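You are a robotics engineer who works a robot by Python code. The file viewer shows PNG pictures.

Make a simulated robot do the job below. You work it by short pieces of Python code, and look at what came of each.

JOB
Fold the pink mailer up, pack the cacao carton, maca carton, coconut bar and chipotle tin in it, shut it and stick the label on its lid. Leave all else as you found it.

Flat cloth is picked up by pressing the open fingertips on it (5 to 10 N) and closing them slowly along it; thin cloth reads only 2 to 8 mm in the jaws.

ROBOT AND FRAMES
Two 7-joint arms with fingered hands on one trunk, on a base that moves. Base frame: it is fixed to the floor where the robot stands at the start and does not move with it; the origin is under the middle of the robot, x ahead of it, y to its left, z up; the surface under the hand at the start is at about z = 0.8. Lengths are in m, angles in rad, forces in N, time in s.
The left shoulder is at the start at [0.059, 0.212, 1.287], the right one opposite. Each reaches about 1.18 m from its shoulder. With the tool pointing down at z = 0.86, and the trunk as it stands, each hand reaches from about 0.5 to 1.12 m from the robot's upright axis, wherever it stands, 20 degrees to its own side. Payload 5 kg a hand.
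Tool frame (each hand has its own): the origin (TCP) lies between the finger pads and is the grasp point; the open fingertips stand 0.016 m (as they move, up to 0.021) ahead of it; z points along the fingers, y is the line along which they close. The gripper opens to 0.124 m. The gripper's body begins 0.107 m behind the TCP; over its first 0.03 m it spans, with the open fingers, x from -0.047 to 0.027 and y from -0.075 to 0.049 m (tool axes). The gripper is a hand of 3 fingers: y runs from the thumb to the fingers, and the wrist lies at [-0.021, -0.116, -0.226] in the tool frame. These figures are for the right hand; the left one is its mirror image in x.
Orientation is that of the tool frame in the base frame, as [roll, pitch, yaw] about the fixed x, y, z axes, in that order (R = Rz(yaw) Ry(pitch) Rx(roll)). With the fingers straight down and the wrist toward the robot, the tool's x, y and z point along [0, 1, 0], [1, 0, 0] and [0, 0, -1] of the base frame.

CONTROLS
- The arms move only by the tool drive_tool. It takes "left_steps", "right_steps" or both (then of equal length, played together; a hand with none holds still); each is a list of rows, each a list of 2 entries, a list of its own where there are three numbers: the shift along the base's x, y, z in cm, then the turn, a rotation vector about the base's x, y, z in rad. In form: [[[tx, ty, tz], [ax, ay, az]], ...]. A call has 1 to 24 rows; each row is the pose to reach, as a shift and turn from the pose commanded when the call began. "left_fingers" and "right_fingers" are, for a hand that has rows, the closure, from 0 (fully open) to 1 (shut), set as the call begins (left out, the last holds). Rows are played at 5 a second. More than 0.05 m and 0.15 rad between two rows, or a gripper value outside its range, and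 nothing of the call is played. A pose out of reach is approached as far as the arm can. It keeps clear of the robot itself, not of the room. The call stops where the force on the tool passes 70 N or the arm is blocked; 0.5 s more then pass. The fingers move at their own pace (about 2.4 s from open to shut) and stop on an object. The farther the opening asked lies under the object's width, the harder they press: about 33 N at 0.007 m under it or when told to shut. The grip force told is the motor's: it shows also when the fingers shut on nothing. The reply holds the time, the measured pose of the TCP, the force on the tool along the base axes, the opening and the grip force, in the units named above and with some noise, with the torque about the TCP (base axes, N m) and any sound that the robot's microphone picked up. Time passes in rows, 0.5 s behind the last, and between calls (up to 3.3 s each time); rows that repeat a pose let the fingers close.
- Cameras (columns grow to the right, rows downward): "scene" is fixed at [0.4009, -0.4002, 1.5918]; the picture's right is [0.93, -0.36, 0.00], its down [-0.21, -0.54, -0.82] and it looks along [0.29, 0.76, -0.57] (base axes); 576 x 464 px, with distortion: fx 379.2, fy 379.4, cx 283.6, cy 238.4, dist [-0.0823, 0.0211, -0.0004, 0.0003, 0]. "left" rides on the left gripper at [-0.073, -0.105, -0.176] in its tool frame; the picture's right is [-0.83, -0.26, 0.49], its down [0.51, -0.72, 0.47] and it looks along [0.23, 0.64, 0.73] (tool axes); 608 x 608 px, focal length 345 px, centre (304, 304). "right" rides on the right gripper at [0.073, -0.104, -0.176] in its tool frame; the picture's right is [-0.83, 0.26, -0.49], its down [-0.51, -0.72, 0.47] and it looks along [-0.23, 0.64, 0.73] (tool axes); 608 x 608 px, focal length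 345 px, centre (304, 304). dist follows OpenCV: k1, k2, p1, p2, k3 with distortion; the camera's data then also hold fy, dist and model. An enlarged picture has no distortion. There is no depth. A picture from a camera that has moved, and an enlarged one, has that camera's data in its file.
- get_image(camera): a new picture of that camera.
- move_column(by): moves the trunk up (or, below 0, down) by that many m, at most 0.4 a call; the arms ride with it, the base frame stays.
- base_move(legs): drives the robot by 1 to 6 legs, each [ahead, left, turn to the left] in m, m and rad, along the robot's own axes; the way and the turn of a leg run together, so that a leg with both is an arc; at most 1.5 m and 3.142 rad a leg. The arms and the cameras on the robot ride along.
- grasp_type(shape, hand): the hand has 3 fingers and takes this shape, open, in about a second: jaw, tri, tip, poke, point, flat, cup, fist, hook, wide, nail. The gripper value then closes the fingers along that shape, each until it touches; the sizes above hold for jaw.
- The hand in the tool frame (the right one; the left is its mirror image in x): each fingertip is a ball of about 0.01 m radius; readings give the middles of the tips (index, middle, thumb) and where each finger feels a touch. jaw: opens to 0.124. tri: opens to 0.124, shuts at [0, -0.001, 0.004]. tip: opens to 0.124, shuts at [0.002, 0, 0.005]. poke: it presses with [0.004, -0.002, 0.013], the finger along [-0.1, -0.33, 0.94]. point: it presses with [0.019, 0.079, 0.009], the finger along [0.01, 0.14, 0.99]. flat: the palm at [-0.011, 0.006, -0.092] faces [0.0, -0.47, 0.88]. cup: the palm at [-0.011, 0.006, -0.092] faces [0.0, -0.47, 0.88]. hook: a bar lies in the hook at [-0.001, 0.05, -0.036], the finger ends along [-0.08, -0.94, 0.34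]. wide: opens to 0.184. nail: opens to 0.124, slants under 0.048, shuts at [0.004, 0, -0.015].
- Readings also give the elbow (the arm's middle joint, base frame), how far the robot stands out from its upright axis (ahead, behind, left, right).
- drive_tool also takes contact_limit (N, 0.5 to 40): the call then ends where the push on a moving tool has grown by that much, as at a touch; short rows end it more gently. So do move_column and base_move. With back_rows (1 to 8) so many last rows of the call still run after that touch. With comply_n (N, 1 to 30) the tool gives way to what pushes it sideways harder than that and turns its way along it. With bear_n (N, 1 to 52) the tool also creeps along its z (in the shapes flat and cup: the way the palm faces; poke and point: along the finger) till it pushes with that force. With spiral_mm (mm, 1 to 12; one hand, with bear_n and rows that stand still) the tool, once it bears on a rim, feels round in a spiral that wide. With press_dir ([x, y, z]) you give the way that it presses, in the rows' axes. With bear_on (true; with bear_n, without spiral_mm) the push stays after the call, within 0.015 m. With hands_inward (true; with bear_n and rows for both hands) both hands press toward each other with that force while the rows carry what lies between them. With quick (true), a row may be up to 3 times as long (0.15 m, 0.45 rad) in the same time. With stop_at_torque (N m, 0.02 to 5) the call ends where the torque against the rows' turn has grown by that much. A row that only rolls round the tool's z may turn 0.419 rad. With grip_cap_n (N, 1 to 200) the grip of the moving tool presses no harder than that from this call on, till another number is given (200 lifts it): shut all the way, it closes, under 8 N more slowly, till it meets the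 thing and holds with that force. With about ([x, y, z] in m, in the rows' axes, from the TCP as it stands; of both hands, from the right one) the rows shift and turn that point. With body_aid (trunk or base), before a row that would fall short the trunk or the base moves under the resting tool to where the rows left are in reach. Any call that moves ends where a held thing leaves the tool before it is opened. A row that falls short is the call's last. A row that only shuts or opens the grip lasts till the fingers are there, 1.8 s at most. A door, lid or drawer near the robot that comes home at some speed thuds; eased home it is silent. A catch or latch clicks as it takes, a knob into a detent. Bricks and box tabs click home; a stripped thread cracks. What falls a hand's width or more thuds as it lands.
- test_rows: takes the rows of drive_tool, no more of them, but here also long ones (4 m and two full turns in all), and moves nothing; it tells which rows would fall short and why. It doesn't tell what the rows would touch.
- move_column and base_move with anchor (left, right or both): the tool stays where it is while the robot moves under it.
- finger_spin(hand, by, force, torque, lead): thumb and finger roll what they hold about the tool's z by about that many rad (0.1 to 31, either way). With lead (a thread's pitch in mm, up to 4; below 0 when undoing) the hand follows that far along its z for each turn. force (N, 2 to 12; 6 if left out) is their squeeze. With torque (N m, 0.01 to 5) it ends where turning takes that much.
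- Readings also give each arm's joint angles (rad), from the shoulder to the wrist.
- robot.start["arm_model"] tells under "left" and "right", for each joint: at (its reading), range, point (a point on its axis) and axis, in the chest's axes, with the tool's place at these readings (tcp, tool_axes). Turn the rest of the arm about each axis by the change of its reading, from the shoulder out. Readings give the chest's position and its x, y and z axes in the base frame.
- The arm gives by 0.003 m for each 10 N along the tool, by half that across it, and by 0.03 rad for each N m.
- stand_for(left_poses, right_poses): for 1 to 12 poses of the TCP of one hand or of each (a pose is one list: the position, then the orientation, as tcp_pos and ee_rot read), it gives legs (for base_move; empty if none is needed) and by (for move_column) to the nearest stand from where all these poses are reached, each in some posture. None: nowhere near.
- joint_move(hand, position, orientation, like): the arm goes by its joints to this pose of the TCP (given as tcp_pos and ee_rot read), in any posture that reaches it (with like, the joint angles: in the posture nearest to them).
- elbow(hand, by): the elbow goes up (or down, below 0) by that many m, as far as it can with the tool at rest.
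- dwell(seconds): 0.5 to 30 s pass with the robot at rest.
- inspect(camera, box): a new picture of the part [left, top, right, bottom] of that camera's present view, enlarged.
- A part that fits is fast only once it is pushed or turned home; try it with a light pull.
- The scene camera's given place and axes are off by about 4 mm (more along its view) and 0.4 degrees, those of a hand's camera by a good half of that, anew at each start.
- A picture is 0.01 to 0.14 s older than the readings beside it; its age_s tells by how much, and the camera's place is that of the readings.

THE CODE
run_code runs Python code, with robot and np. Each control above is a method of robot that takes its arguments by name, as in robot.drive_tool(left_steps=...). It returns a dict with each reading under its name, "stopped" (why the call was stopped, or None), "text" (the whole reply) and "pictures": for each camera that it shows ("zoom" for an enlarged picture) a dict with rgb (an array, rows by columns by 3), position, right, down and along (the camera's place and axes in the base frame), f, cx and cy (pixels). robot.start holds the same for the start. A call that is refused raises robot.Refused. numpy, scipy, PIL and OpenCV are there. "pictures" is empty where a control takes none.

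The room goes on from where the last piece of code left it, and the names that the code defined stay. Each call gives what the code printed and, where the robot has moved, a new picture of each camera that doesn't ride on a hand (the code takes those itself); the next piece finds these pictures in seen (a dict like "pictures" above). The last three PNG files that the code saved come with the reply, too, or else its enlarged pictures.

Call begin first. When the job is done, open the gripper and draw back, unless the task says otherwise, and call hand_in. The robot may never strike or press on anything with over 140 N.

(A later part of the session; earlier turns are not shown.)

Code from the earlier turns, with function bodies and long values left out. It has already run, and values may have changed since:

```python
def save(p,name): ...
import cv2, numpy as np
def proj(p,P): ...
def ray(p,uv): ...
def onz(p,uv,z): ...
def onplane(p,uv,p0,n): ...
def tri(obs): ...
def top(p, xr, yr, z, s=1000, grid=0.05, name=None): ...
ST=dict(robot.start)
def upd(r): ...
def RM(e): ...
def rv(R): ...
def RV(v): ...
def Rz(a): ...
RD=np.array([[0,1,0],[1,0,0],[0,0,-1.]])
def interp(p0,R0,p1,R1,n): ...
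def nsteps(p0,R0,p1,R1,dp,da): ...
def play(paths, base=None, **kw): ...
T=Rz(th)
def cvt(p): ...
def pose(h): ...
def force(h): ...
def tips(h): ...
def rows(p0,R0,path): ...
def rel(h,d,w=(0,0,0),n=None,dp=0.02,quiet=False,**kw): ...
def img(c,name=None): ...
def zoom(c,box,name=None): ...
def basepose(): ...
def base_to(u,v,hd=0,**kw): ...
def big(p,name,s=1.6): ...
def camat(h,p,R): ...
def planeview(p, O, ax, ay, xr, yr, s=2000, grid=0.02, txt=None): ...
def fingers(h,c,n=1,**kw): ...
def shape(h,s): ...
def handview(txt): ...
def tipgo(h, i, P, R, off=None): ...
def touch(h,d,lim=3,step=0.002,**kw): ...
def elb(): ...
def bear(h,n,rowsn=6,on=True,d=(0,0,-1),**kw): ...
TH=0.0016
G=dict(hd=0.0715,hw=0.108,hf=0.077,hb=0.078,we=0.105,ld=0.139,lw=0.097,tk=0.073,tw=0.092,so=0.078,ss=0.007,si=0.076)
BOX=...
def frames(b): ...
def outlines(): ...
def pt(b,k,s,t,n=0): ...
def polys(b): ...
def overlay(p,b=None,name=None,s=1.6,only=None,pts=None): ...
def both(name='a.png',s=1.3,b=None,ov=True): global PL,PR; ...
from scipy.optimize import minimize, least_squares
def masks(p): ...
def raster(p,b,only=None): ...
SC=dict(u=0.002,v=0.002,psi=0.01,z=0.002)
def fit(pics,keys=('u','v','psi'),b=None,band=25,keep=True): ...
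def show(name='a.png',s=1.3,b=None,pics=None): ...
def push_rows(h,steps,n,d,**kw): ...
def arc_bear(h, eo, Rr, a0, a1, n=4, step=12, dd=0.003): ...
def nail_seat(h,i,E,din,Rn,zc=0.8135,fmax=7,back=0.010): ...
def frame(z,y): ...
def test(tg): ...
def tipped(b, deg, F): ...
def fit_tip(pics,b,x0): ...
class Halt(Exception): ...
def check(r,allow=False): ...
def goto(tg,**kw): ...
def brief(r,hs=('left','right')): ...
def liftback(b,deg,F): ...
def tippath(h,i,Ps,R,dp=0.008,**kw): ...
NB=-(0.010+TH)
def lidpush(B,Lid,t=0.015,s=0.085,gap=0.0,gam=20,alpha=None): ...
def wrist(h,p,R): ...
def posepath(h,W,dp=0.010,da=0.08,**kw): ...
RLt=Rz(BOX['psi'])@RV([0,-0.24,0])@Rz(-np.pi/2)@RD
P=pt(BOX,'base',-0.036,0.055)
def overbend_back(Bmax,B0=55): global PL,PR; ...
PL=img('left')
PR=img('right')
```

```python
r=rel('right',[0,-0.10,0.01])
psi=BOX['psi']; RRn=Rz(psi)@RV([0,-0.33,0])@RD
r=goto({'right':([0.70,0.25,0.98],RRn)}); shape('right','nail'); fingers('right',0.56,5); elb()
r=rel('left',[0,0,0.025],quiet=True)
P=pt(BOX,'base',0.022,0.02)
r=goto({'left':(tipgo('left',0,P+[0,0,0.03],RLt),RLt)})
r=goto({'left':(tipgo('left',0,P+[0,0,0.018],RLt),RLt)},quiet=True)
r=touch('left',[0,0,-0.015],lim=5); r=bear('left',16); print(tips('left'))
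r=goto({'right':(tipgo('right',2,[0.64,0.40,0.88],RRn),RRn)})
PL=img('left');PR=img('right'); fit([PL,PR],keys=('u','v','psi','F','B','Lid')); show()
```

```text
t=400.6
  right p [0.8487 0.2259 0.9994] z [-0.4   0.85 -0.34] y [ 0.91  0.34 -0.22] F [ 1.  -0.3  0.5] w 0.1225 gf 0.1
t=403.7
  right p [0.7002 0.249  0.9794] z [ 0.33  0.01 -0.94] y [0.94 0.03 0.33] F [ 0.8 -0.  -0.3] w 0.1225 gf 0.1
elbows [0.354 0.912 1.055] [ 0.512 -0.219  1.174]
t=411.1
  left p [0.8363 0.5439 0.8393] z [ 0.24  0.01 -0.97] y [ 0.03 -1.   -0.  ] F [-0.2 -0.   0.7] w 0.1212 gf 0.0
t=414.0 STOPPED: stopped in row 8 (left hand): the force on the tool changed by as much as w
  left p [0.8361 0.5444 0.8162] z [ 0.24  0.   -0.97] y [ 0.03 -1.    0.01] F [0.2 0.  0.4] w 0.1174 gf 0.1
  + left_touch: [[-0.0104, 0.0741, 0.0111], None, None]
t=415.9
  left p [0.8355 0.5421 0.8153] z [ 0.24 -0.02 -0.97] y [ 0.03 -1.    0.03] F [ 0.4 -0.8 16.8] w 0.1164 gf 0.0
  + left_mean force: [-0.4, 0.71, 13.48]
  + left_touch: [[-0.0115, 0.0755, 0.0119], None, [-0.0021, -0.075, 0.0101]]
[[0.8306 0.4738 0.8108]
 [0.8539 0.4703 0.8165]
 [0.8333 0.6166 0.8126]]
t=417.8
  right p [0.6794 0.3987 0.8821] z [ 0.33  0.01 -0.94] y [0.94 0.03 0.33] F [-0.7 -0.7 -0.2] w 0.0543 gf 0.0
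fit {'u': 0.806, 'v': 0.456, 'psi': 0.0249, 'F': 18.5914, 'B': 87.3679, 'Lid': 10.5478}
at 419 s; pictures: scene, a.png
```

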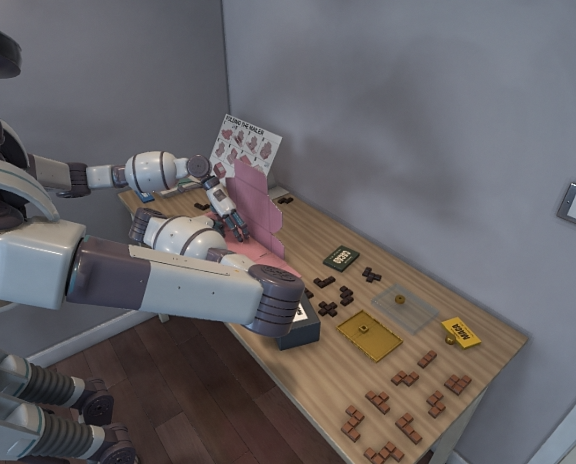

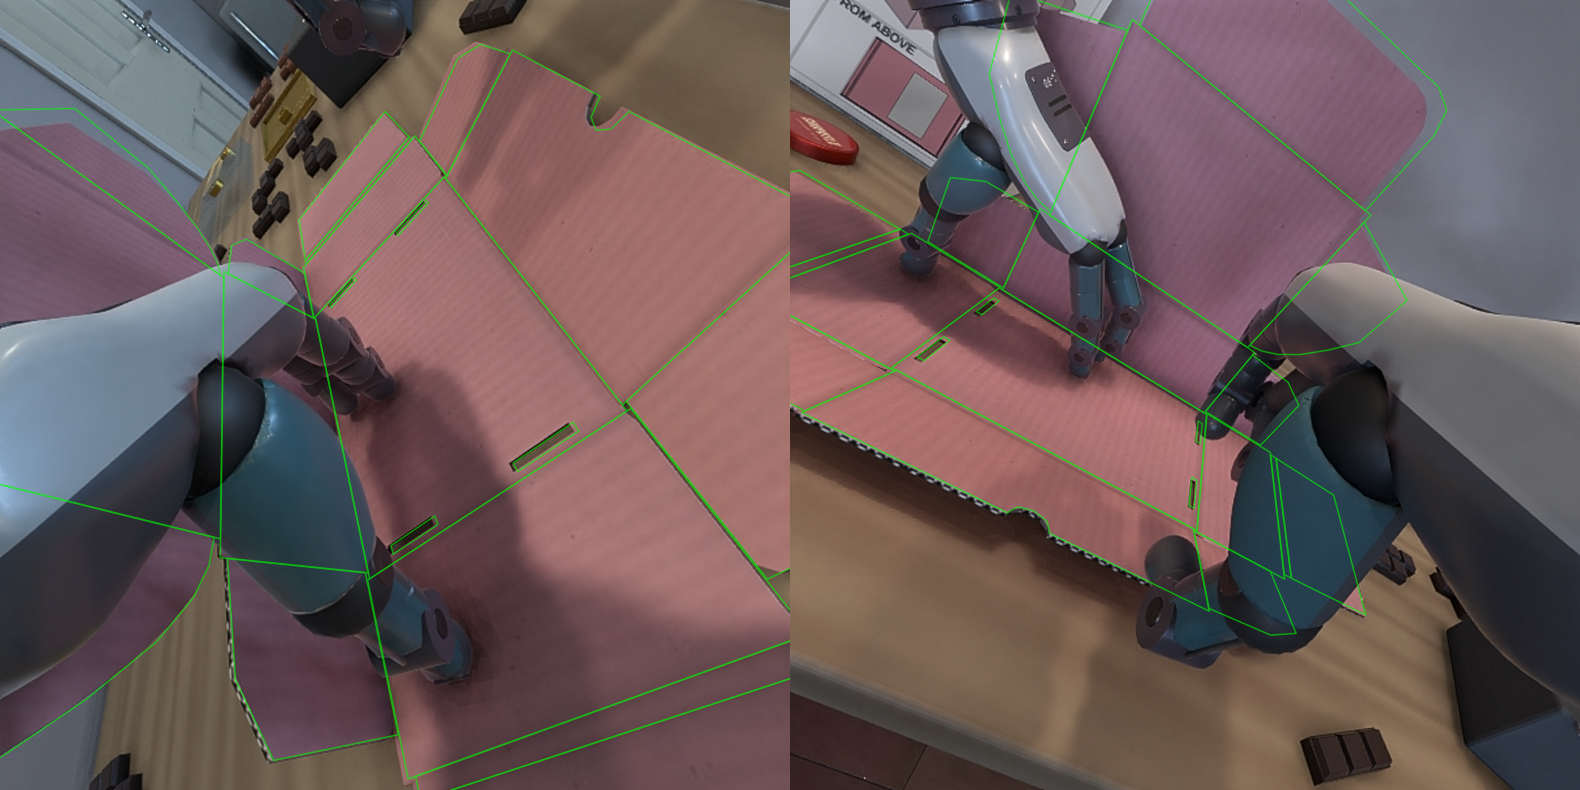

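```python
BOX.update(B=90,Lid=2)
def front_pt(a,gap=0): return pt(dict(BOX,F=a),'F',0.058,-0.055,NB-gap)
P0=front_pt(24); print(P0)
r=tippath('right',2,[[0.642,P0[1],0.83],[0.642,P0[1],0.8135],[P0[0],P0[1],max(P0[2],0.814)]],RRn)
r=tippath('right',2,[front_pt(a) for a in np.arange(28,113,6)],RRn)
PL=img('left');PR=img('right'); show('b.png',b=dict(BOX,F=112))
r=tippath('right',2,[front_pt(a,0.002) for a in np.arange(104,70,-8)],RRn,dp=0.012)
r=rel('right',[-0.02,0,0.07])
BOX['F']=88
PL=img('left');PR=img('right'); fit([PL,PR],keys=('F',)); show()
```

```text
[0.6782 0.3978 0.8151]
t=424.4
  right p [0.7195 0.3959 0.8171] z [ 0.32  0.02 -0.95] y [0.95 0.03 0.32] F [ 0.3  0.5 -0.6] w 0.0544 gf 0.1
  + right_touch: [None, None, [0.0019, -0.0306, -0.0175]]
t=428.1
  right p [0.7845 0.3982 0.863 ] z [ 0.32  0.01 -0.95] y [0.95 0.03 0.32] F [-3.2  1.8 -1. ] w 0.0543 gf 0.0
  + right_touch: [None, None, [-0.0027, -0.0341, 0.0024]]
t=431.6
  right p [0.745  0.3991 0.8524] z [ 0.33  0.   -0.95] y [0.94 0.03 0.33] F [0.5 0.6 0.1] w 0.0541 gf 0.0
t=433.1
  right p [0.7268 0.3992 0.9225] z [ 0.33  0.   -0.95] y [0.94 0.03 0.33] F [-0.1 -0.5  0.6] w 0.0541 gf 0.1
fit {'F': 77.3828}
at 434 s; pictures: scene, b.png, a.png
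```

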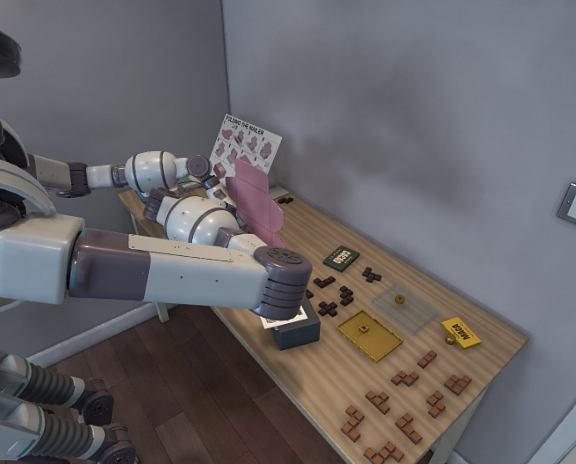

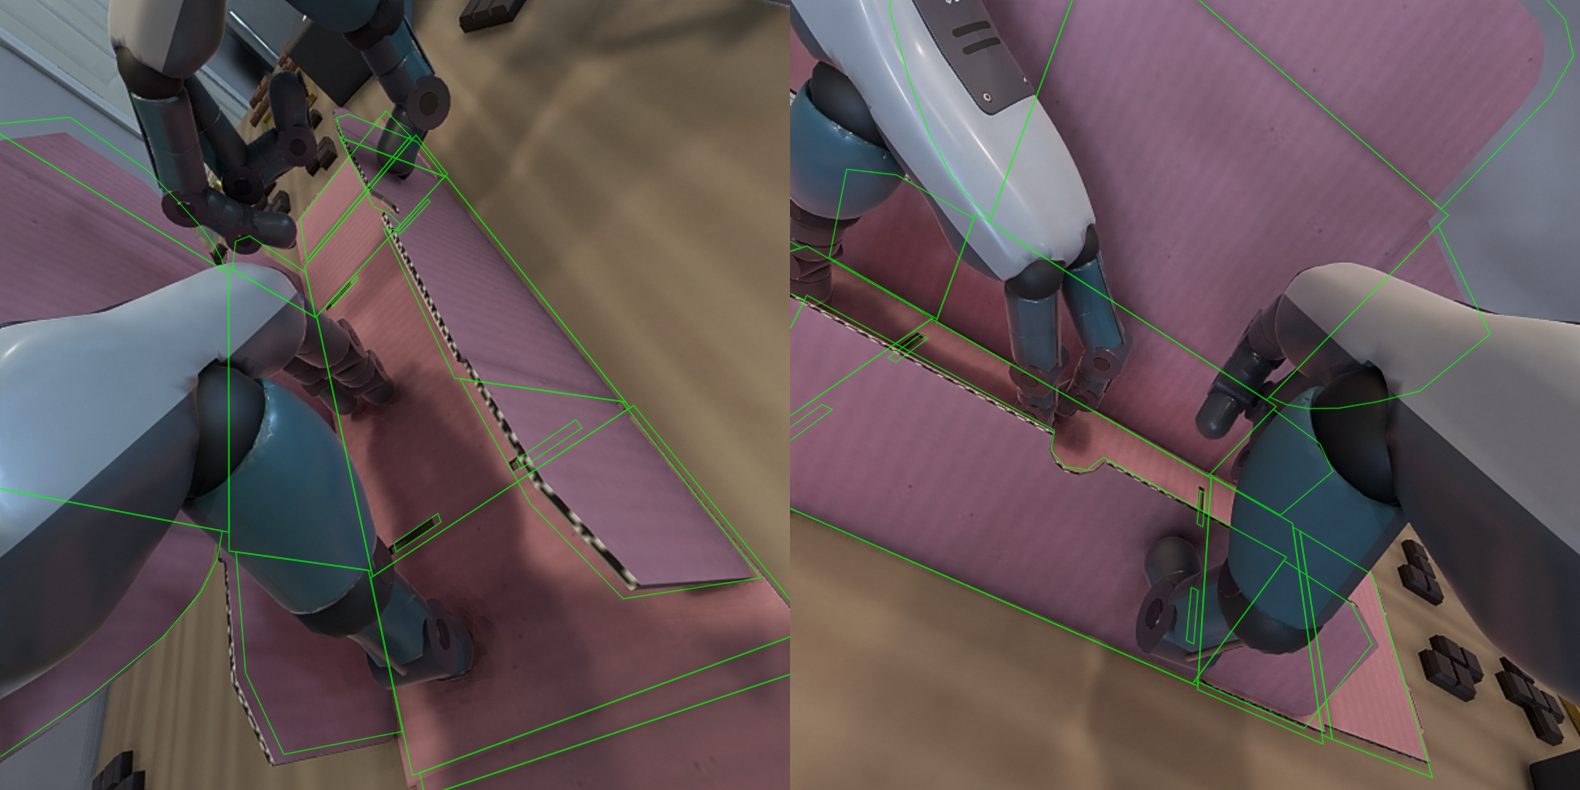

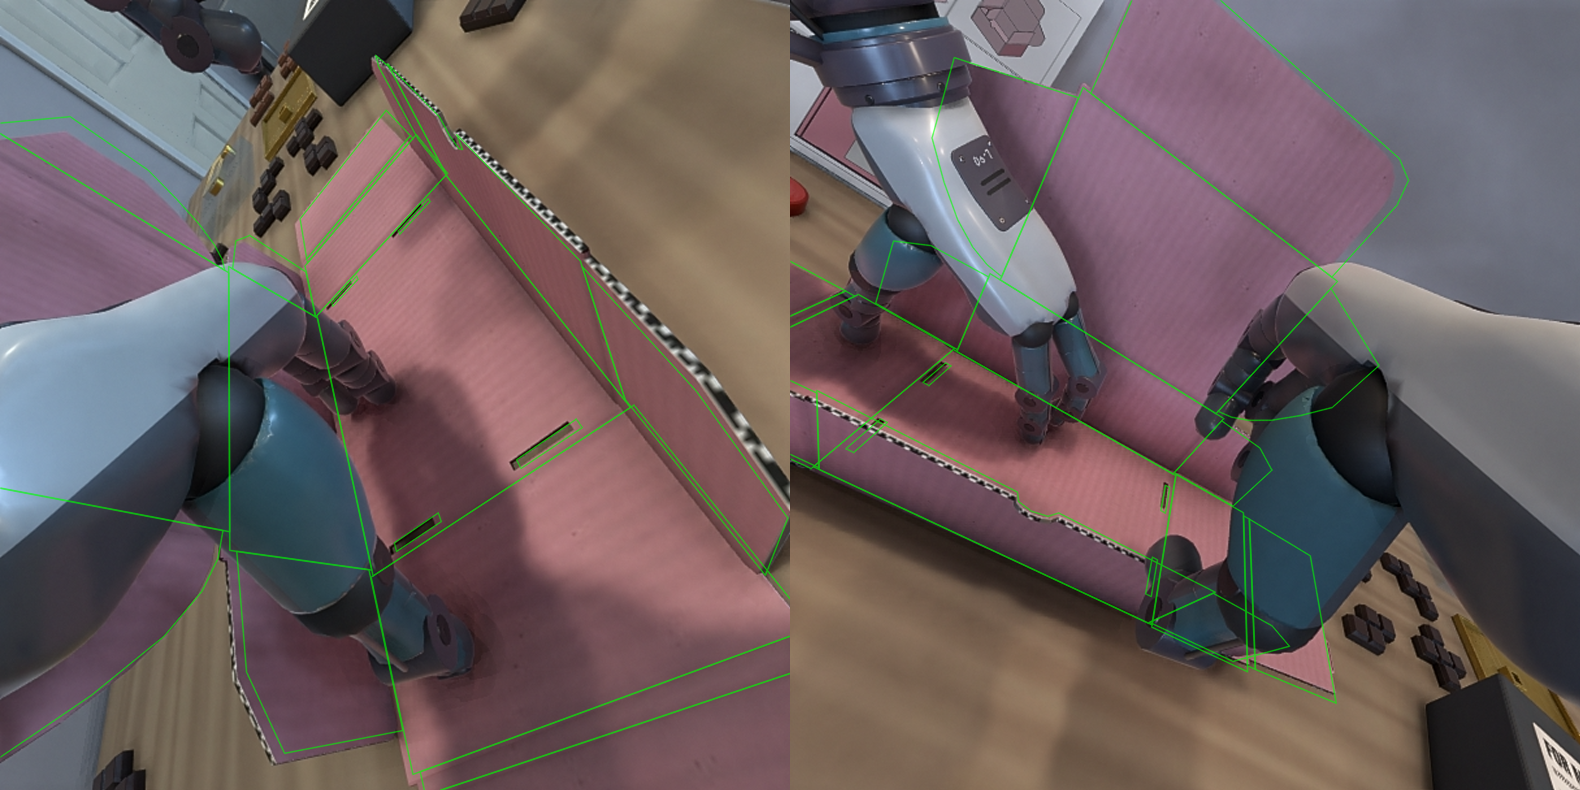

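```python
OWN=np.array([(0,250),(100,225),(180,197),(228,208),(270,245),(308,288),(300,315),(335,390),(355,450),(372,530),(335,545),(275,500),(228,470),(140,400),(60,500),(0,545)],np.int32)
def img(c,name=None):
    p=cvt(robot.get_image(camera=c)['pictures'][c]); H,W=p['rgb'].shape[:2]
    m=np.zeros((H,W),np.uint8)
    if c!='scene':
        P=OWN.copy()
        if c=='right': P[:,0]=608-P[:,0]
        cv2.fillPoly(m,[P],1)
    for h in ('left','right'):
        if h==c: continue
        tp,R=pose(h); sx=1 if h=='right' else -1; tt=tips(h); w=wrist(h,tp,R); el=T.T@np.array(ST[h+'_elbow'])
        mc=tp+R@np.array([0,0.045,-0.10]); tb=tp+R@np.array([0,-0.04,-0.12])
        for a,b,rad in [(tt[0],mc,0.028),(tt[1],mc,0.028),(tt[2],tb,0.028),(mc,w,0.045),(w,el,0.085),(w,tp+R@np.array([0.073*sx,-0.105,-0.176]),0.03)]:
            for q in np.linspace(a,b,14):
                d=(q-p['position'])@p['along']
                if d>0.03:
                    uv=proj(p,q)[0]
                    if np.abs(uv).max()<3000: cv2.circle(m,(int(uv[0]),int(uv[1])),int(p['f']*rad/d),1,-1)
    p['robot']=m>0
    if name: save(p,name)
    return p
def masks(p):
    im=cv2.GaussianBlur(p['rgb'],(0,0),0.8).astype(np.float32); R,Gc,B=im[...,0],im[...,1],im[...,2]
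    rg=(R-Gc)/(R+5); bg=(B-Gc)/(R+5)
    pink=(rg>0.17)&(rg<0.52)&(bg>-0.05)&(R>45)
    tab=(bg<-0.09)&(rg>0.03)&(rg<0.3)&(R>45)
    if 'robot' in p:
        g=im.mean(2); flat=np.abs(g-cv2.GaussianBlur(g,(0,0),2))<10
        tab=tab|((rg<0.08)&(B>=R)&(R>60)&flat&~p['robot'])
    return pink,tab
PL=img('left');PR=img('right'); BOX.update(B=88,Lid=0)
fit([PL,PR],keys=('u','v','psi','F','B','Lid')); show()
```

```text
fit {'u': 0.8079, 'v': 0.4569, 'psi': 0.0337, 'F': 75.3898, 'B': 86.6336, 'Lid': 2.8306}
at 436 s; pictures: a.png
```

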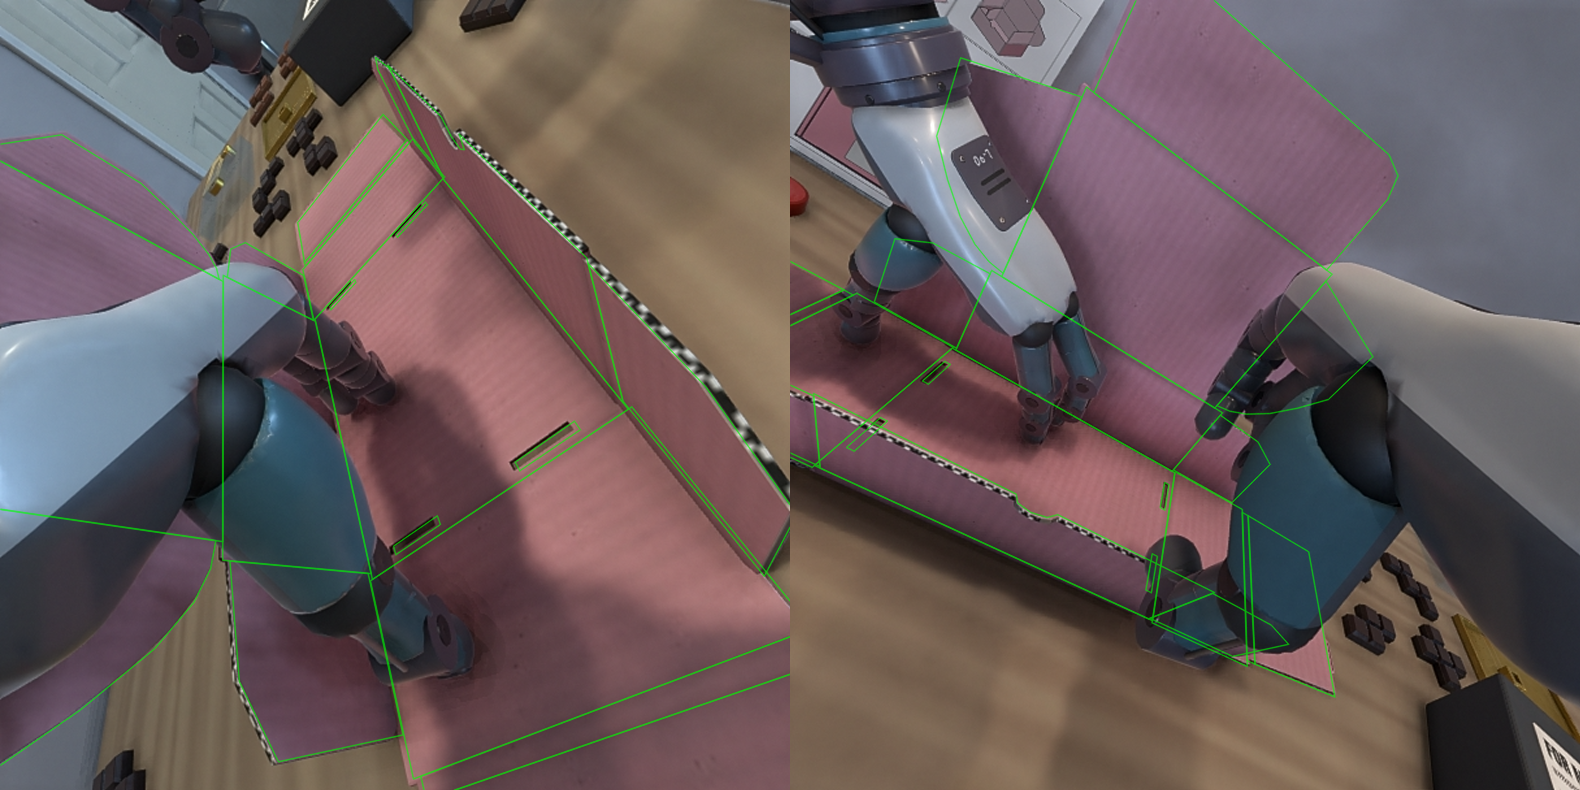

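```python
def overbend_front(amax,a0):
    P=front_pt(a0-6)
    r=tippath('right',2,[P+[0,0,0.04],P],RRn,dp=0.015)
    r=tippath('right',2,[front_pt(a) for a in list(np.arange(a0,amax,6))+[amax]],RRn)
    r=tippath('right',2,[front_pt(a,0.002) for a in np.arange(amax-8,70,-8)],RRn,dp=0.012)
    r=rel('right',[-0.02,0,0.07],quiet=True)
overbend_front(123,75)
BOX['F']=88
PL=img('left');PR=img('right'); fit([PL,PR],keys=('u','v','psi','F','B','Lid')); show()
```

```text
t=439.9
  right p [0.745  0.3964 0.8553] z [ 0.33  0.01 -0.95] y [0.95 0.03 0.33] F [ 1.   0.5 -0.3] w 0.0541 gf 0.1
t=442.3
  right p [0.7993 0.3998 0.8592] z [ 0.32  0.01 -0.95] y [0.95 0.03 0.32] F [-4.7 -0.7  0.5] w 0.0546 gf 0.1
  + right_touch: [None, None, [-0.0019, -0.0342, 0.0016]]
t=444.1
  right p [0.7491 0.3998 0.8567] z [ 0.33  0.01 -0.95] y [0.94 0.03 0.33] F [-0.8  0.1 -0.5] w 0.0539 gf 0.0
fit {'u': 0.8042, 'v': 0.4576, 'psi': 0.0326, 'F': 90.6888, 'B': 82.9336, 'Lid': 6.6436}
at 446 s; pictures: scene, a.png
```

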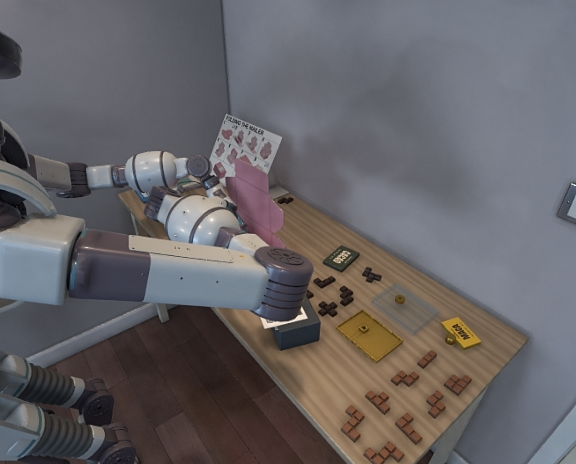

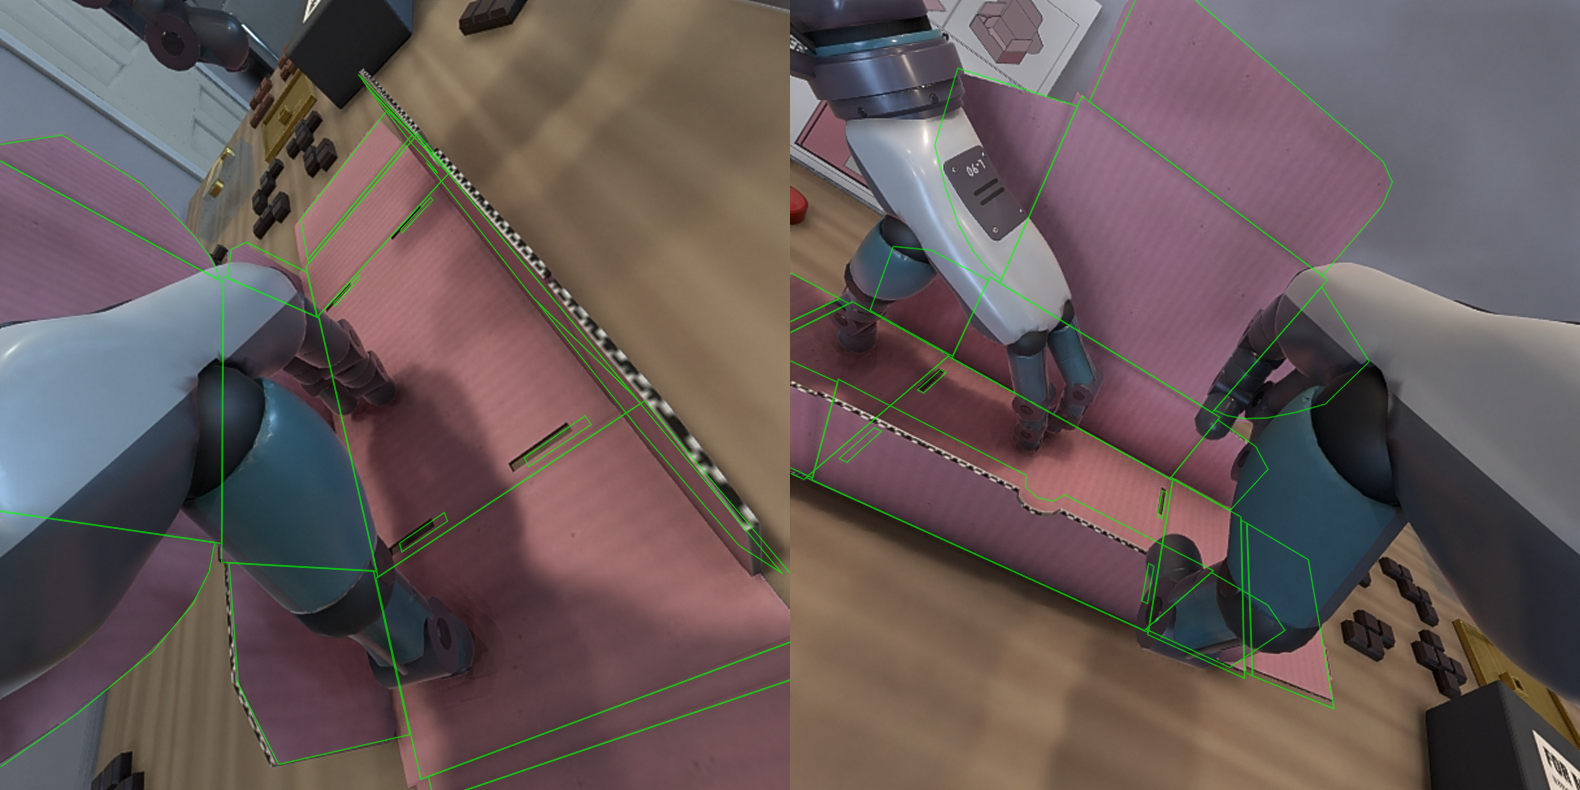

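```python
def pk(x,y,s=1.3):
    w=int(round(608*s))
    return (PL,(x/s,y/s)) if x<w else (PR,((x-w)/s,y/s))
def mfit(obs,keys,b=None,keep=True):
    # obs: (panel,s,t,n,(pic,uv))
    b0=dict(b or BOX)
    def mk(x):
        q=dict(b0)
        for k,v in zip(keys,x): q[k]=b0[k]+v*SC.get(k,3.0)
        return q
    res=lambda x: np.concatenate([proj(p,pt(mk(x),k,s,t,n))[0]-np.array(uv) for k,s,t,n,(p,uv) in obs]+[0.02*np.array(x)])
    o=least_squares(res,np.zeros(len(keys))); q=mk(o.x)
    print('mfit',{k:round(float(q[k]),4) for k in keys},'res',np.round(o.fun[:2*len(obs)],1))
    if keep: BOX.update(q)
    return q
SL=0.1018
mfit([('base',-0.038,SL,0,pk(541,447)),('base',-0.038,-SL,0,pk(409,219)),('base',0.038,-SL,0,pk(339,295)),('base',0.038,SL,0,pk(931,379)),('base',0.038,-SL,0,pk(1163,498)),
      ('F',G['hf'],0.011,-TH/2,pk(1017,488)),('F',G['hf'],-0.011,-TH/2,pk(1058,512)),('FL',0.067,0.002,-TH/2,pk(757,572)),('FR',0.067,0.059,-TH/2,pk(364,80)),
      ('BL',0.067,0.059,0,pk(274,763)),('BL',0.067,0.002,0,pk(402,737)),('Lid',G['ld'],G['lw'],0,pk(1083,96)),('DR',0.069,0.11,0,pk(63,135))],('u','v','psi','F','B','Lid'))
show()
```

```text
mfit {'u': 0.8111, 'v': 0.4566, 'psi': 0.0406, 'F': 79.8868, 'B': 86.5125, 'Lid': 4.6094} res [ 1.1  0.2 -0.7  2.8  0.8  1.7  5.3 -1.1  1.   0.   3.8  1.7  3.2 -1.6  2.8  1.4  4.5 -2.1  0.3  0.6 -1.5 -0.3 -0.7  0.  -1.1 -0.2]
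at 446 s; pictures: a.png
```

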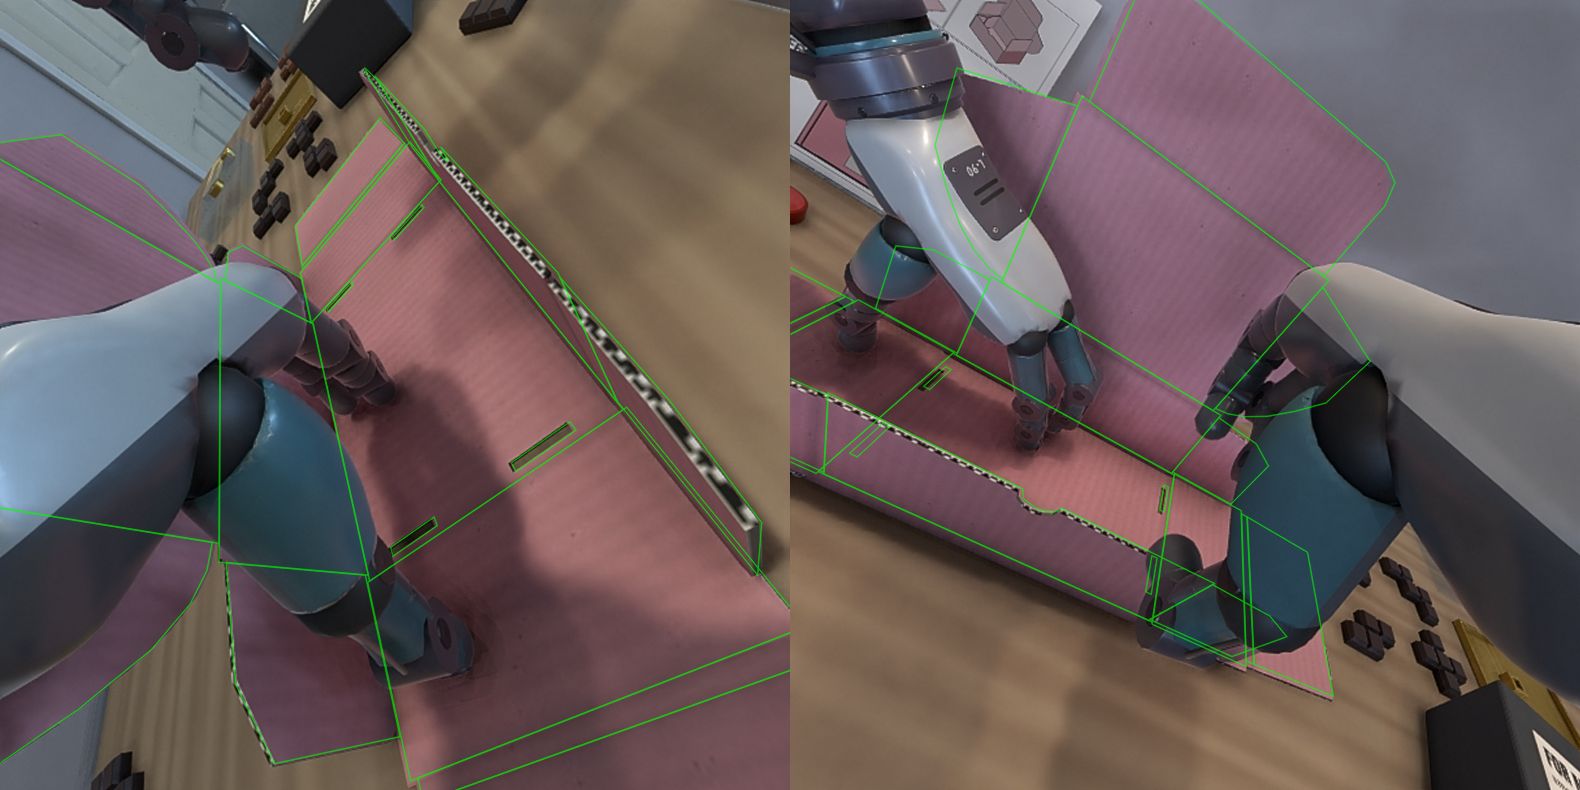

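```python
BOX.update(u=0.8098,psi=0.036)
def overbend_front(amax,a0,hold=5):
    global PL,PR
    P=front_pt(a0-6)
    r=tippath('right',2,[P+[0,0,0.04],P],RRn,dp=0.015)
    r=tippath('right',2,[front_pt(a) for a in list(np.arange(a0,amax,6))+[amax]],RRn)
    for i in range(2):
        r=upd(robot.dwell(seconds=hold/2)); print(T.T@np.array(r['right_mean force']))
    PL=img('left');PR=img('right'); show('b.png',b=dict(BOX,F=amax))
    r=tippath('right',2,[front_pt(a,0.002) for a in np.arange(amax-8,70,-8)],RRn,dp=0.012)
    r=rel('right',[-0.02,0,0.07],quiet=True)
overbend_front(118,80)
BOX['F']=88
PL=img('left');PR=img('right'); show()
```

```text
t=449.9
  right p [0.7517 0.3984 0.8558] z [ 0.32  0.01 -0.95] y [0.95 0.02 0.32] F [1.5 0.4 0.1] w 0.0539 gf 0.1
t=452.0
  right p [0.7943 0.3996 0.8605] z [ 0.32  0.01 -0.95] y [0.95 0.03 0.32] F [-3.8 -0.4 -0.6] w 0.0543 gf 0.0
  + right_touch: [None, None, [-0.0023, -0.0341, 0.0026]]
[-2.3962  0.0633  1.03  ]
[-2.2623  0.0224  1.31  ]
t=460.8
  right p [0.7551 0.3972 0.8584] z [ 0.32  0.01 -0.95] y [0.95 0.02 0.32] F [-0.4 -0.4 -0.5] w 0.0543 gf 0.1
at 463 s; pictures: scene, b.png, a.png
```

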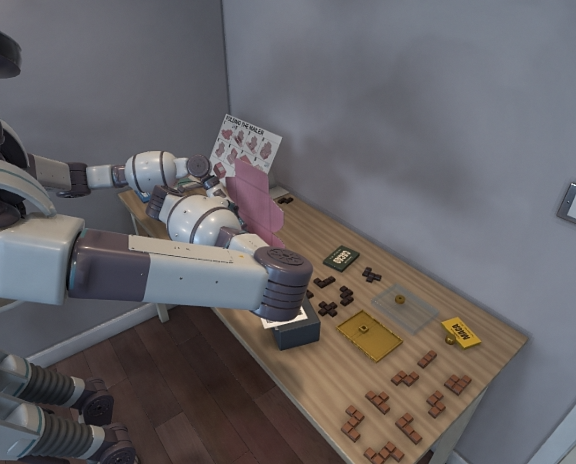

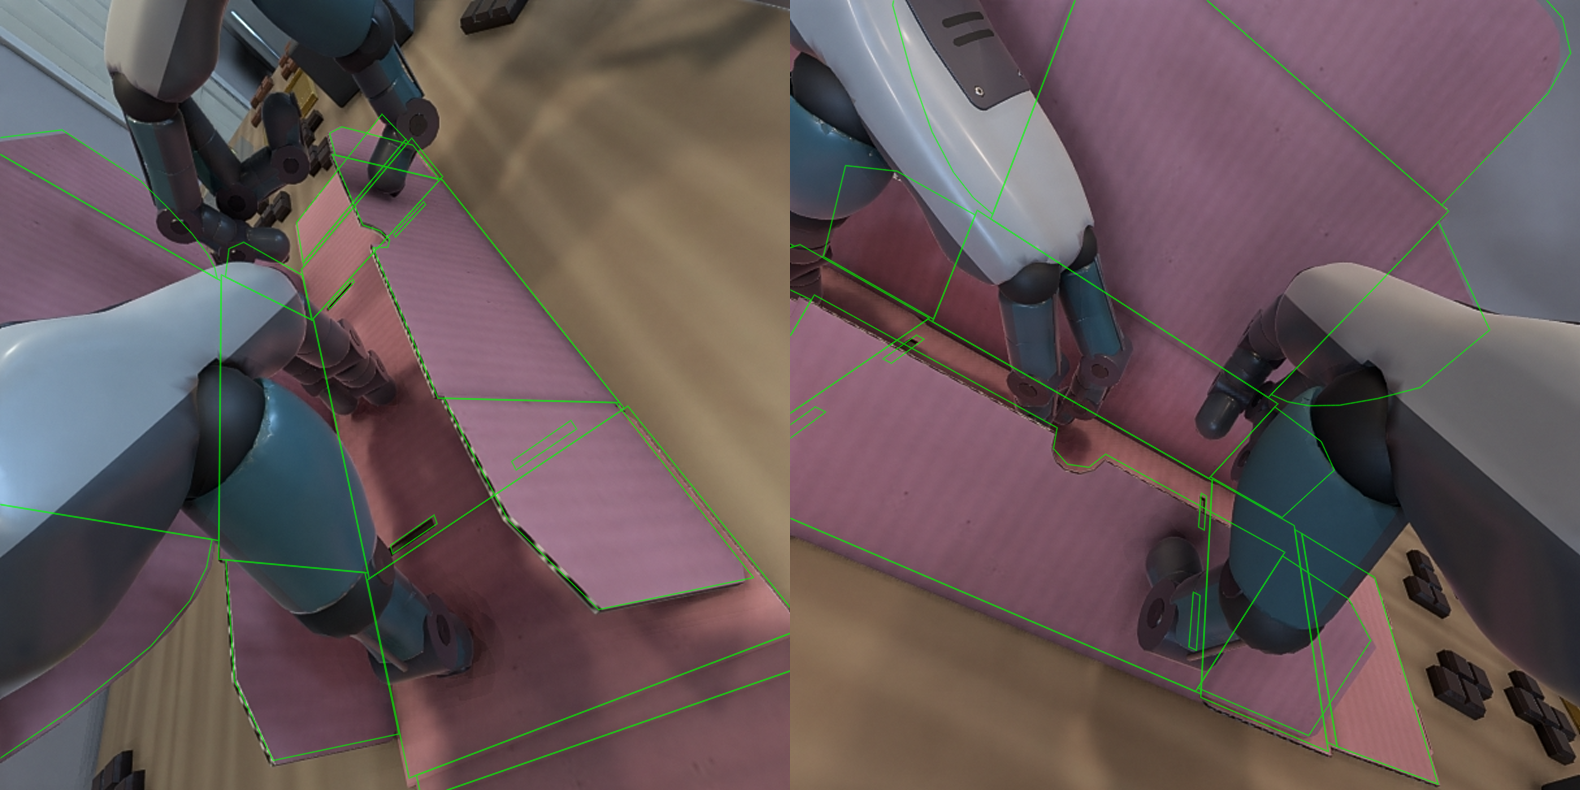

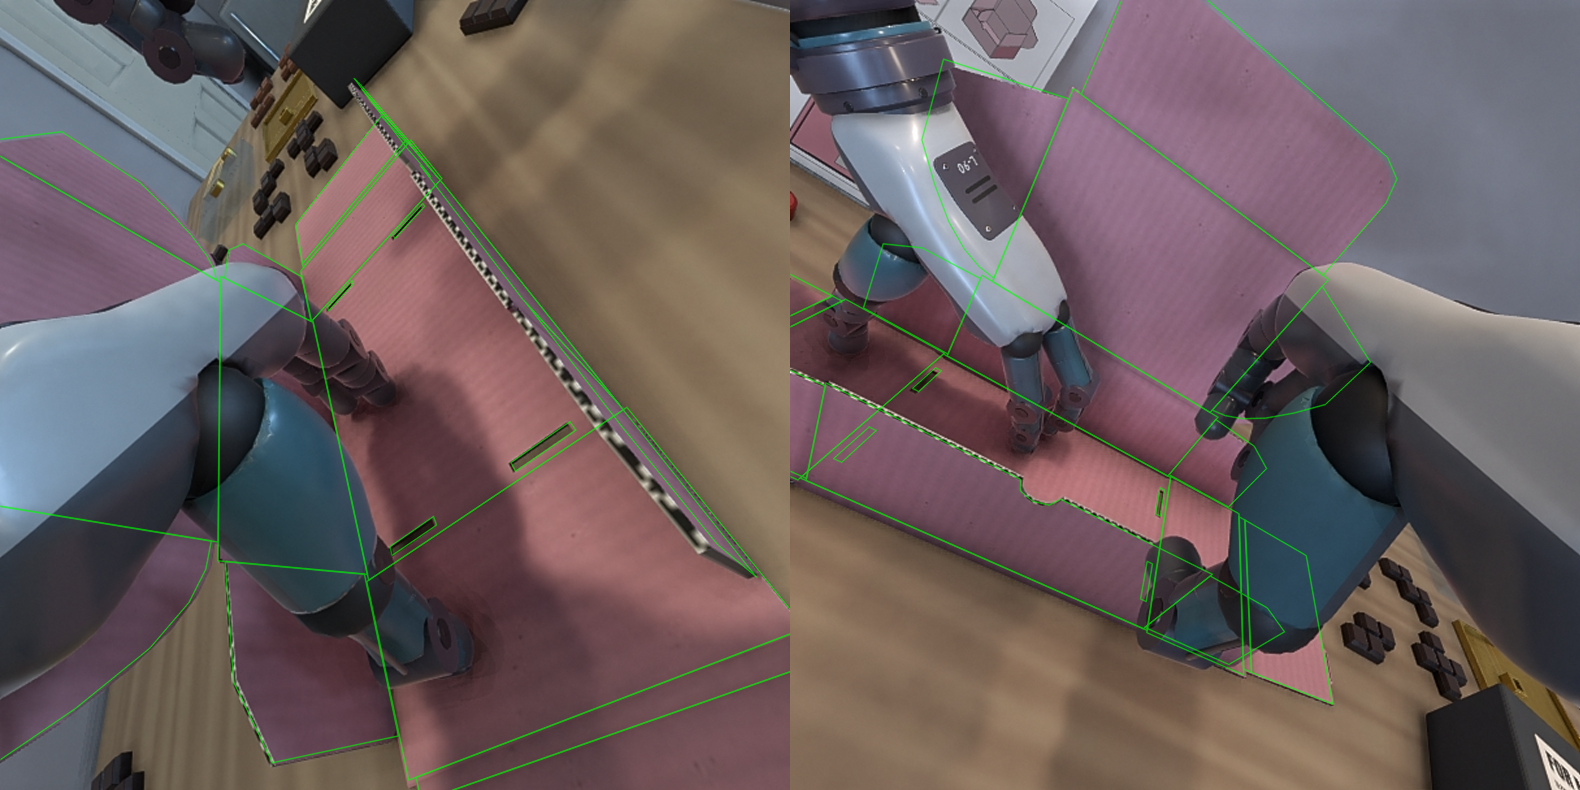

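```python
BOX.update(F=90,B=87,Lid=4)
def earR(h,tilt=15,yaw=65):
    sg=1 if h=='right' else -1
    return Rz(BOX['psi']+sg*np.radians(yaw))@RV([0,-np.radians(tilt),0])@RD
def ear_pt(k,a,gap=0,t=0.050,hgt=0.034): return pt(dict(BOX,**{k:a}),k,t,hgt,NB-gap)
RE=earR('right')
r=goto({'right':([0.68,0.24,0.94],RE)}); shape('right','point'); print(ST['right_fingertips']); elb()
P=ear_pt('FR',0,0.010)
r=tippath('right',0,[P+[0,0,0.07],P],RE,dp=0.015); print(tips('right'),P)
PL=img('left');PR=img('right'); show()
```

```text
t=467.4
  right p [0.6799 0.2394 0.9418] z [ 0.11  0.24 -0.97] y [0.37 0.89 0.26] F [-0.1  0.1  0.1] w 0.0543 gf 0.0
[[0.0194, 0.0785, -0.001], [-0.012, -0.0102, -0.0632], [0.0243, 0.0399, -0.0329]]
elbows [0.408 0.866 1.03 ] [ 0.471 -0.267  1.352]
t=471.8
  right p [0.7126 0.2235 0.8141] z [ 0.1   0.24 -0.97] y [0.37 0.89 0.26] F [ 1.4  1.  -0.9] w 0.0000 gf 0.1
[[0.7246 0.3    0.835 ]
 [0.7154 0.1938 0.8787]
 [0.7018 0.2576 0.8554]] [0.7223 0.2984 0.8361]
at 472 s; pictures: scene, a.png
```

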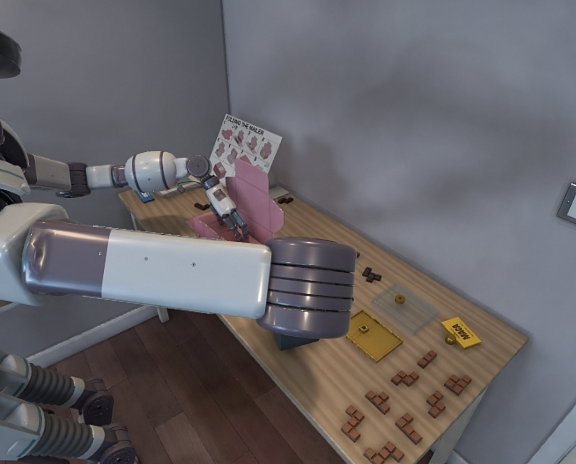

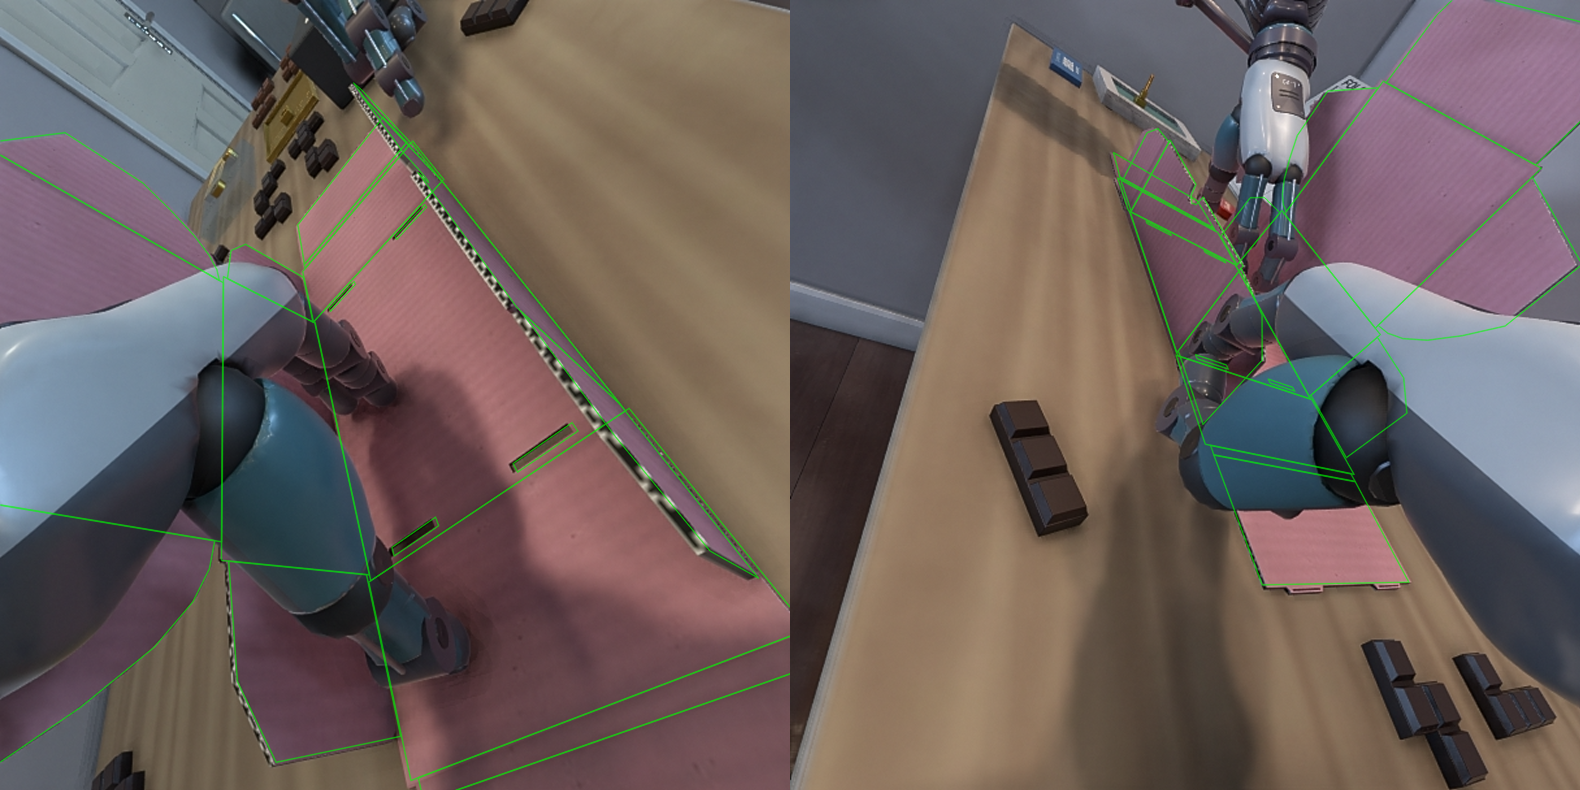

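```python
def sweep(h,i,ptf,angles,R,hold=4,fix=True,dp=0.008):
    r=tippath(h,i,[ptf(a) for a in angles],R,dp=dp)
    if fix:
        e=ptf(angles[-1])-tips(h)[i]; print('tip error',e)
        if np.linalg.norm(e)>0.002: r=tippath(h,i,[ptf(angles[-1])],R[-1] if isinstance(R,list) else R,dp=0.004)
    if hold:
        r=upd(robot.dwell(seconds=hold)); print('mean F',T.T@np.array(r[h+'_mean force']),'tip',tips(h)[i])
    return r
r=sweep('right',0,lambda a:ear_pt('FR',a),list(np.arange(0,113,8)),RE)
PL=img('left');PR=img('right'); show('b.png',b=dict(BOX,FR=112))
r=tippath('right',0,[ear_pt('FR',a,0.003) for a in (100,85,65)],RE,dp=0.012)
BOX['FR']=86
PL=img('left');PR=img('right'); show()
```

```text
t=478.0
  right p [0.7814 0.282  0.8156] z [ 0.09  0.24 -0.97] y [0.38 0.89 0.25] F [ 0.9 -0.6 -0.2] w 0.0000 gf 0.1
  + right_touch: [[0.0254, 0.0849, 0.0068], None, None]
tip error [-0.0014  0.0005 -0.0001]
mean F [ 0.1622 -0.6665  0.12  ] tip [0.7937 0.3578 0.8354]
t=485.7
  right p [0.77   0.2412 0.8149] z [ 0.11  0.24 -0.96] y [0.38 0.89 0.26] F [-1.1  0.9 -0.9] w 0.0000 gf 0.1
at 486 s; pictures: scene, b.png, a.png
```

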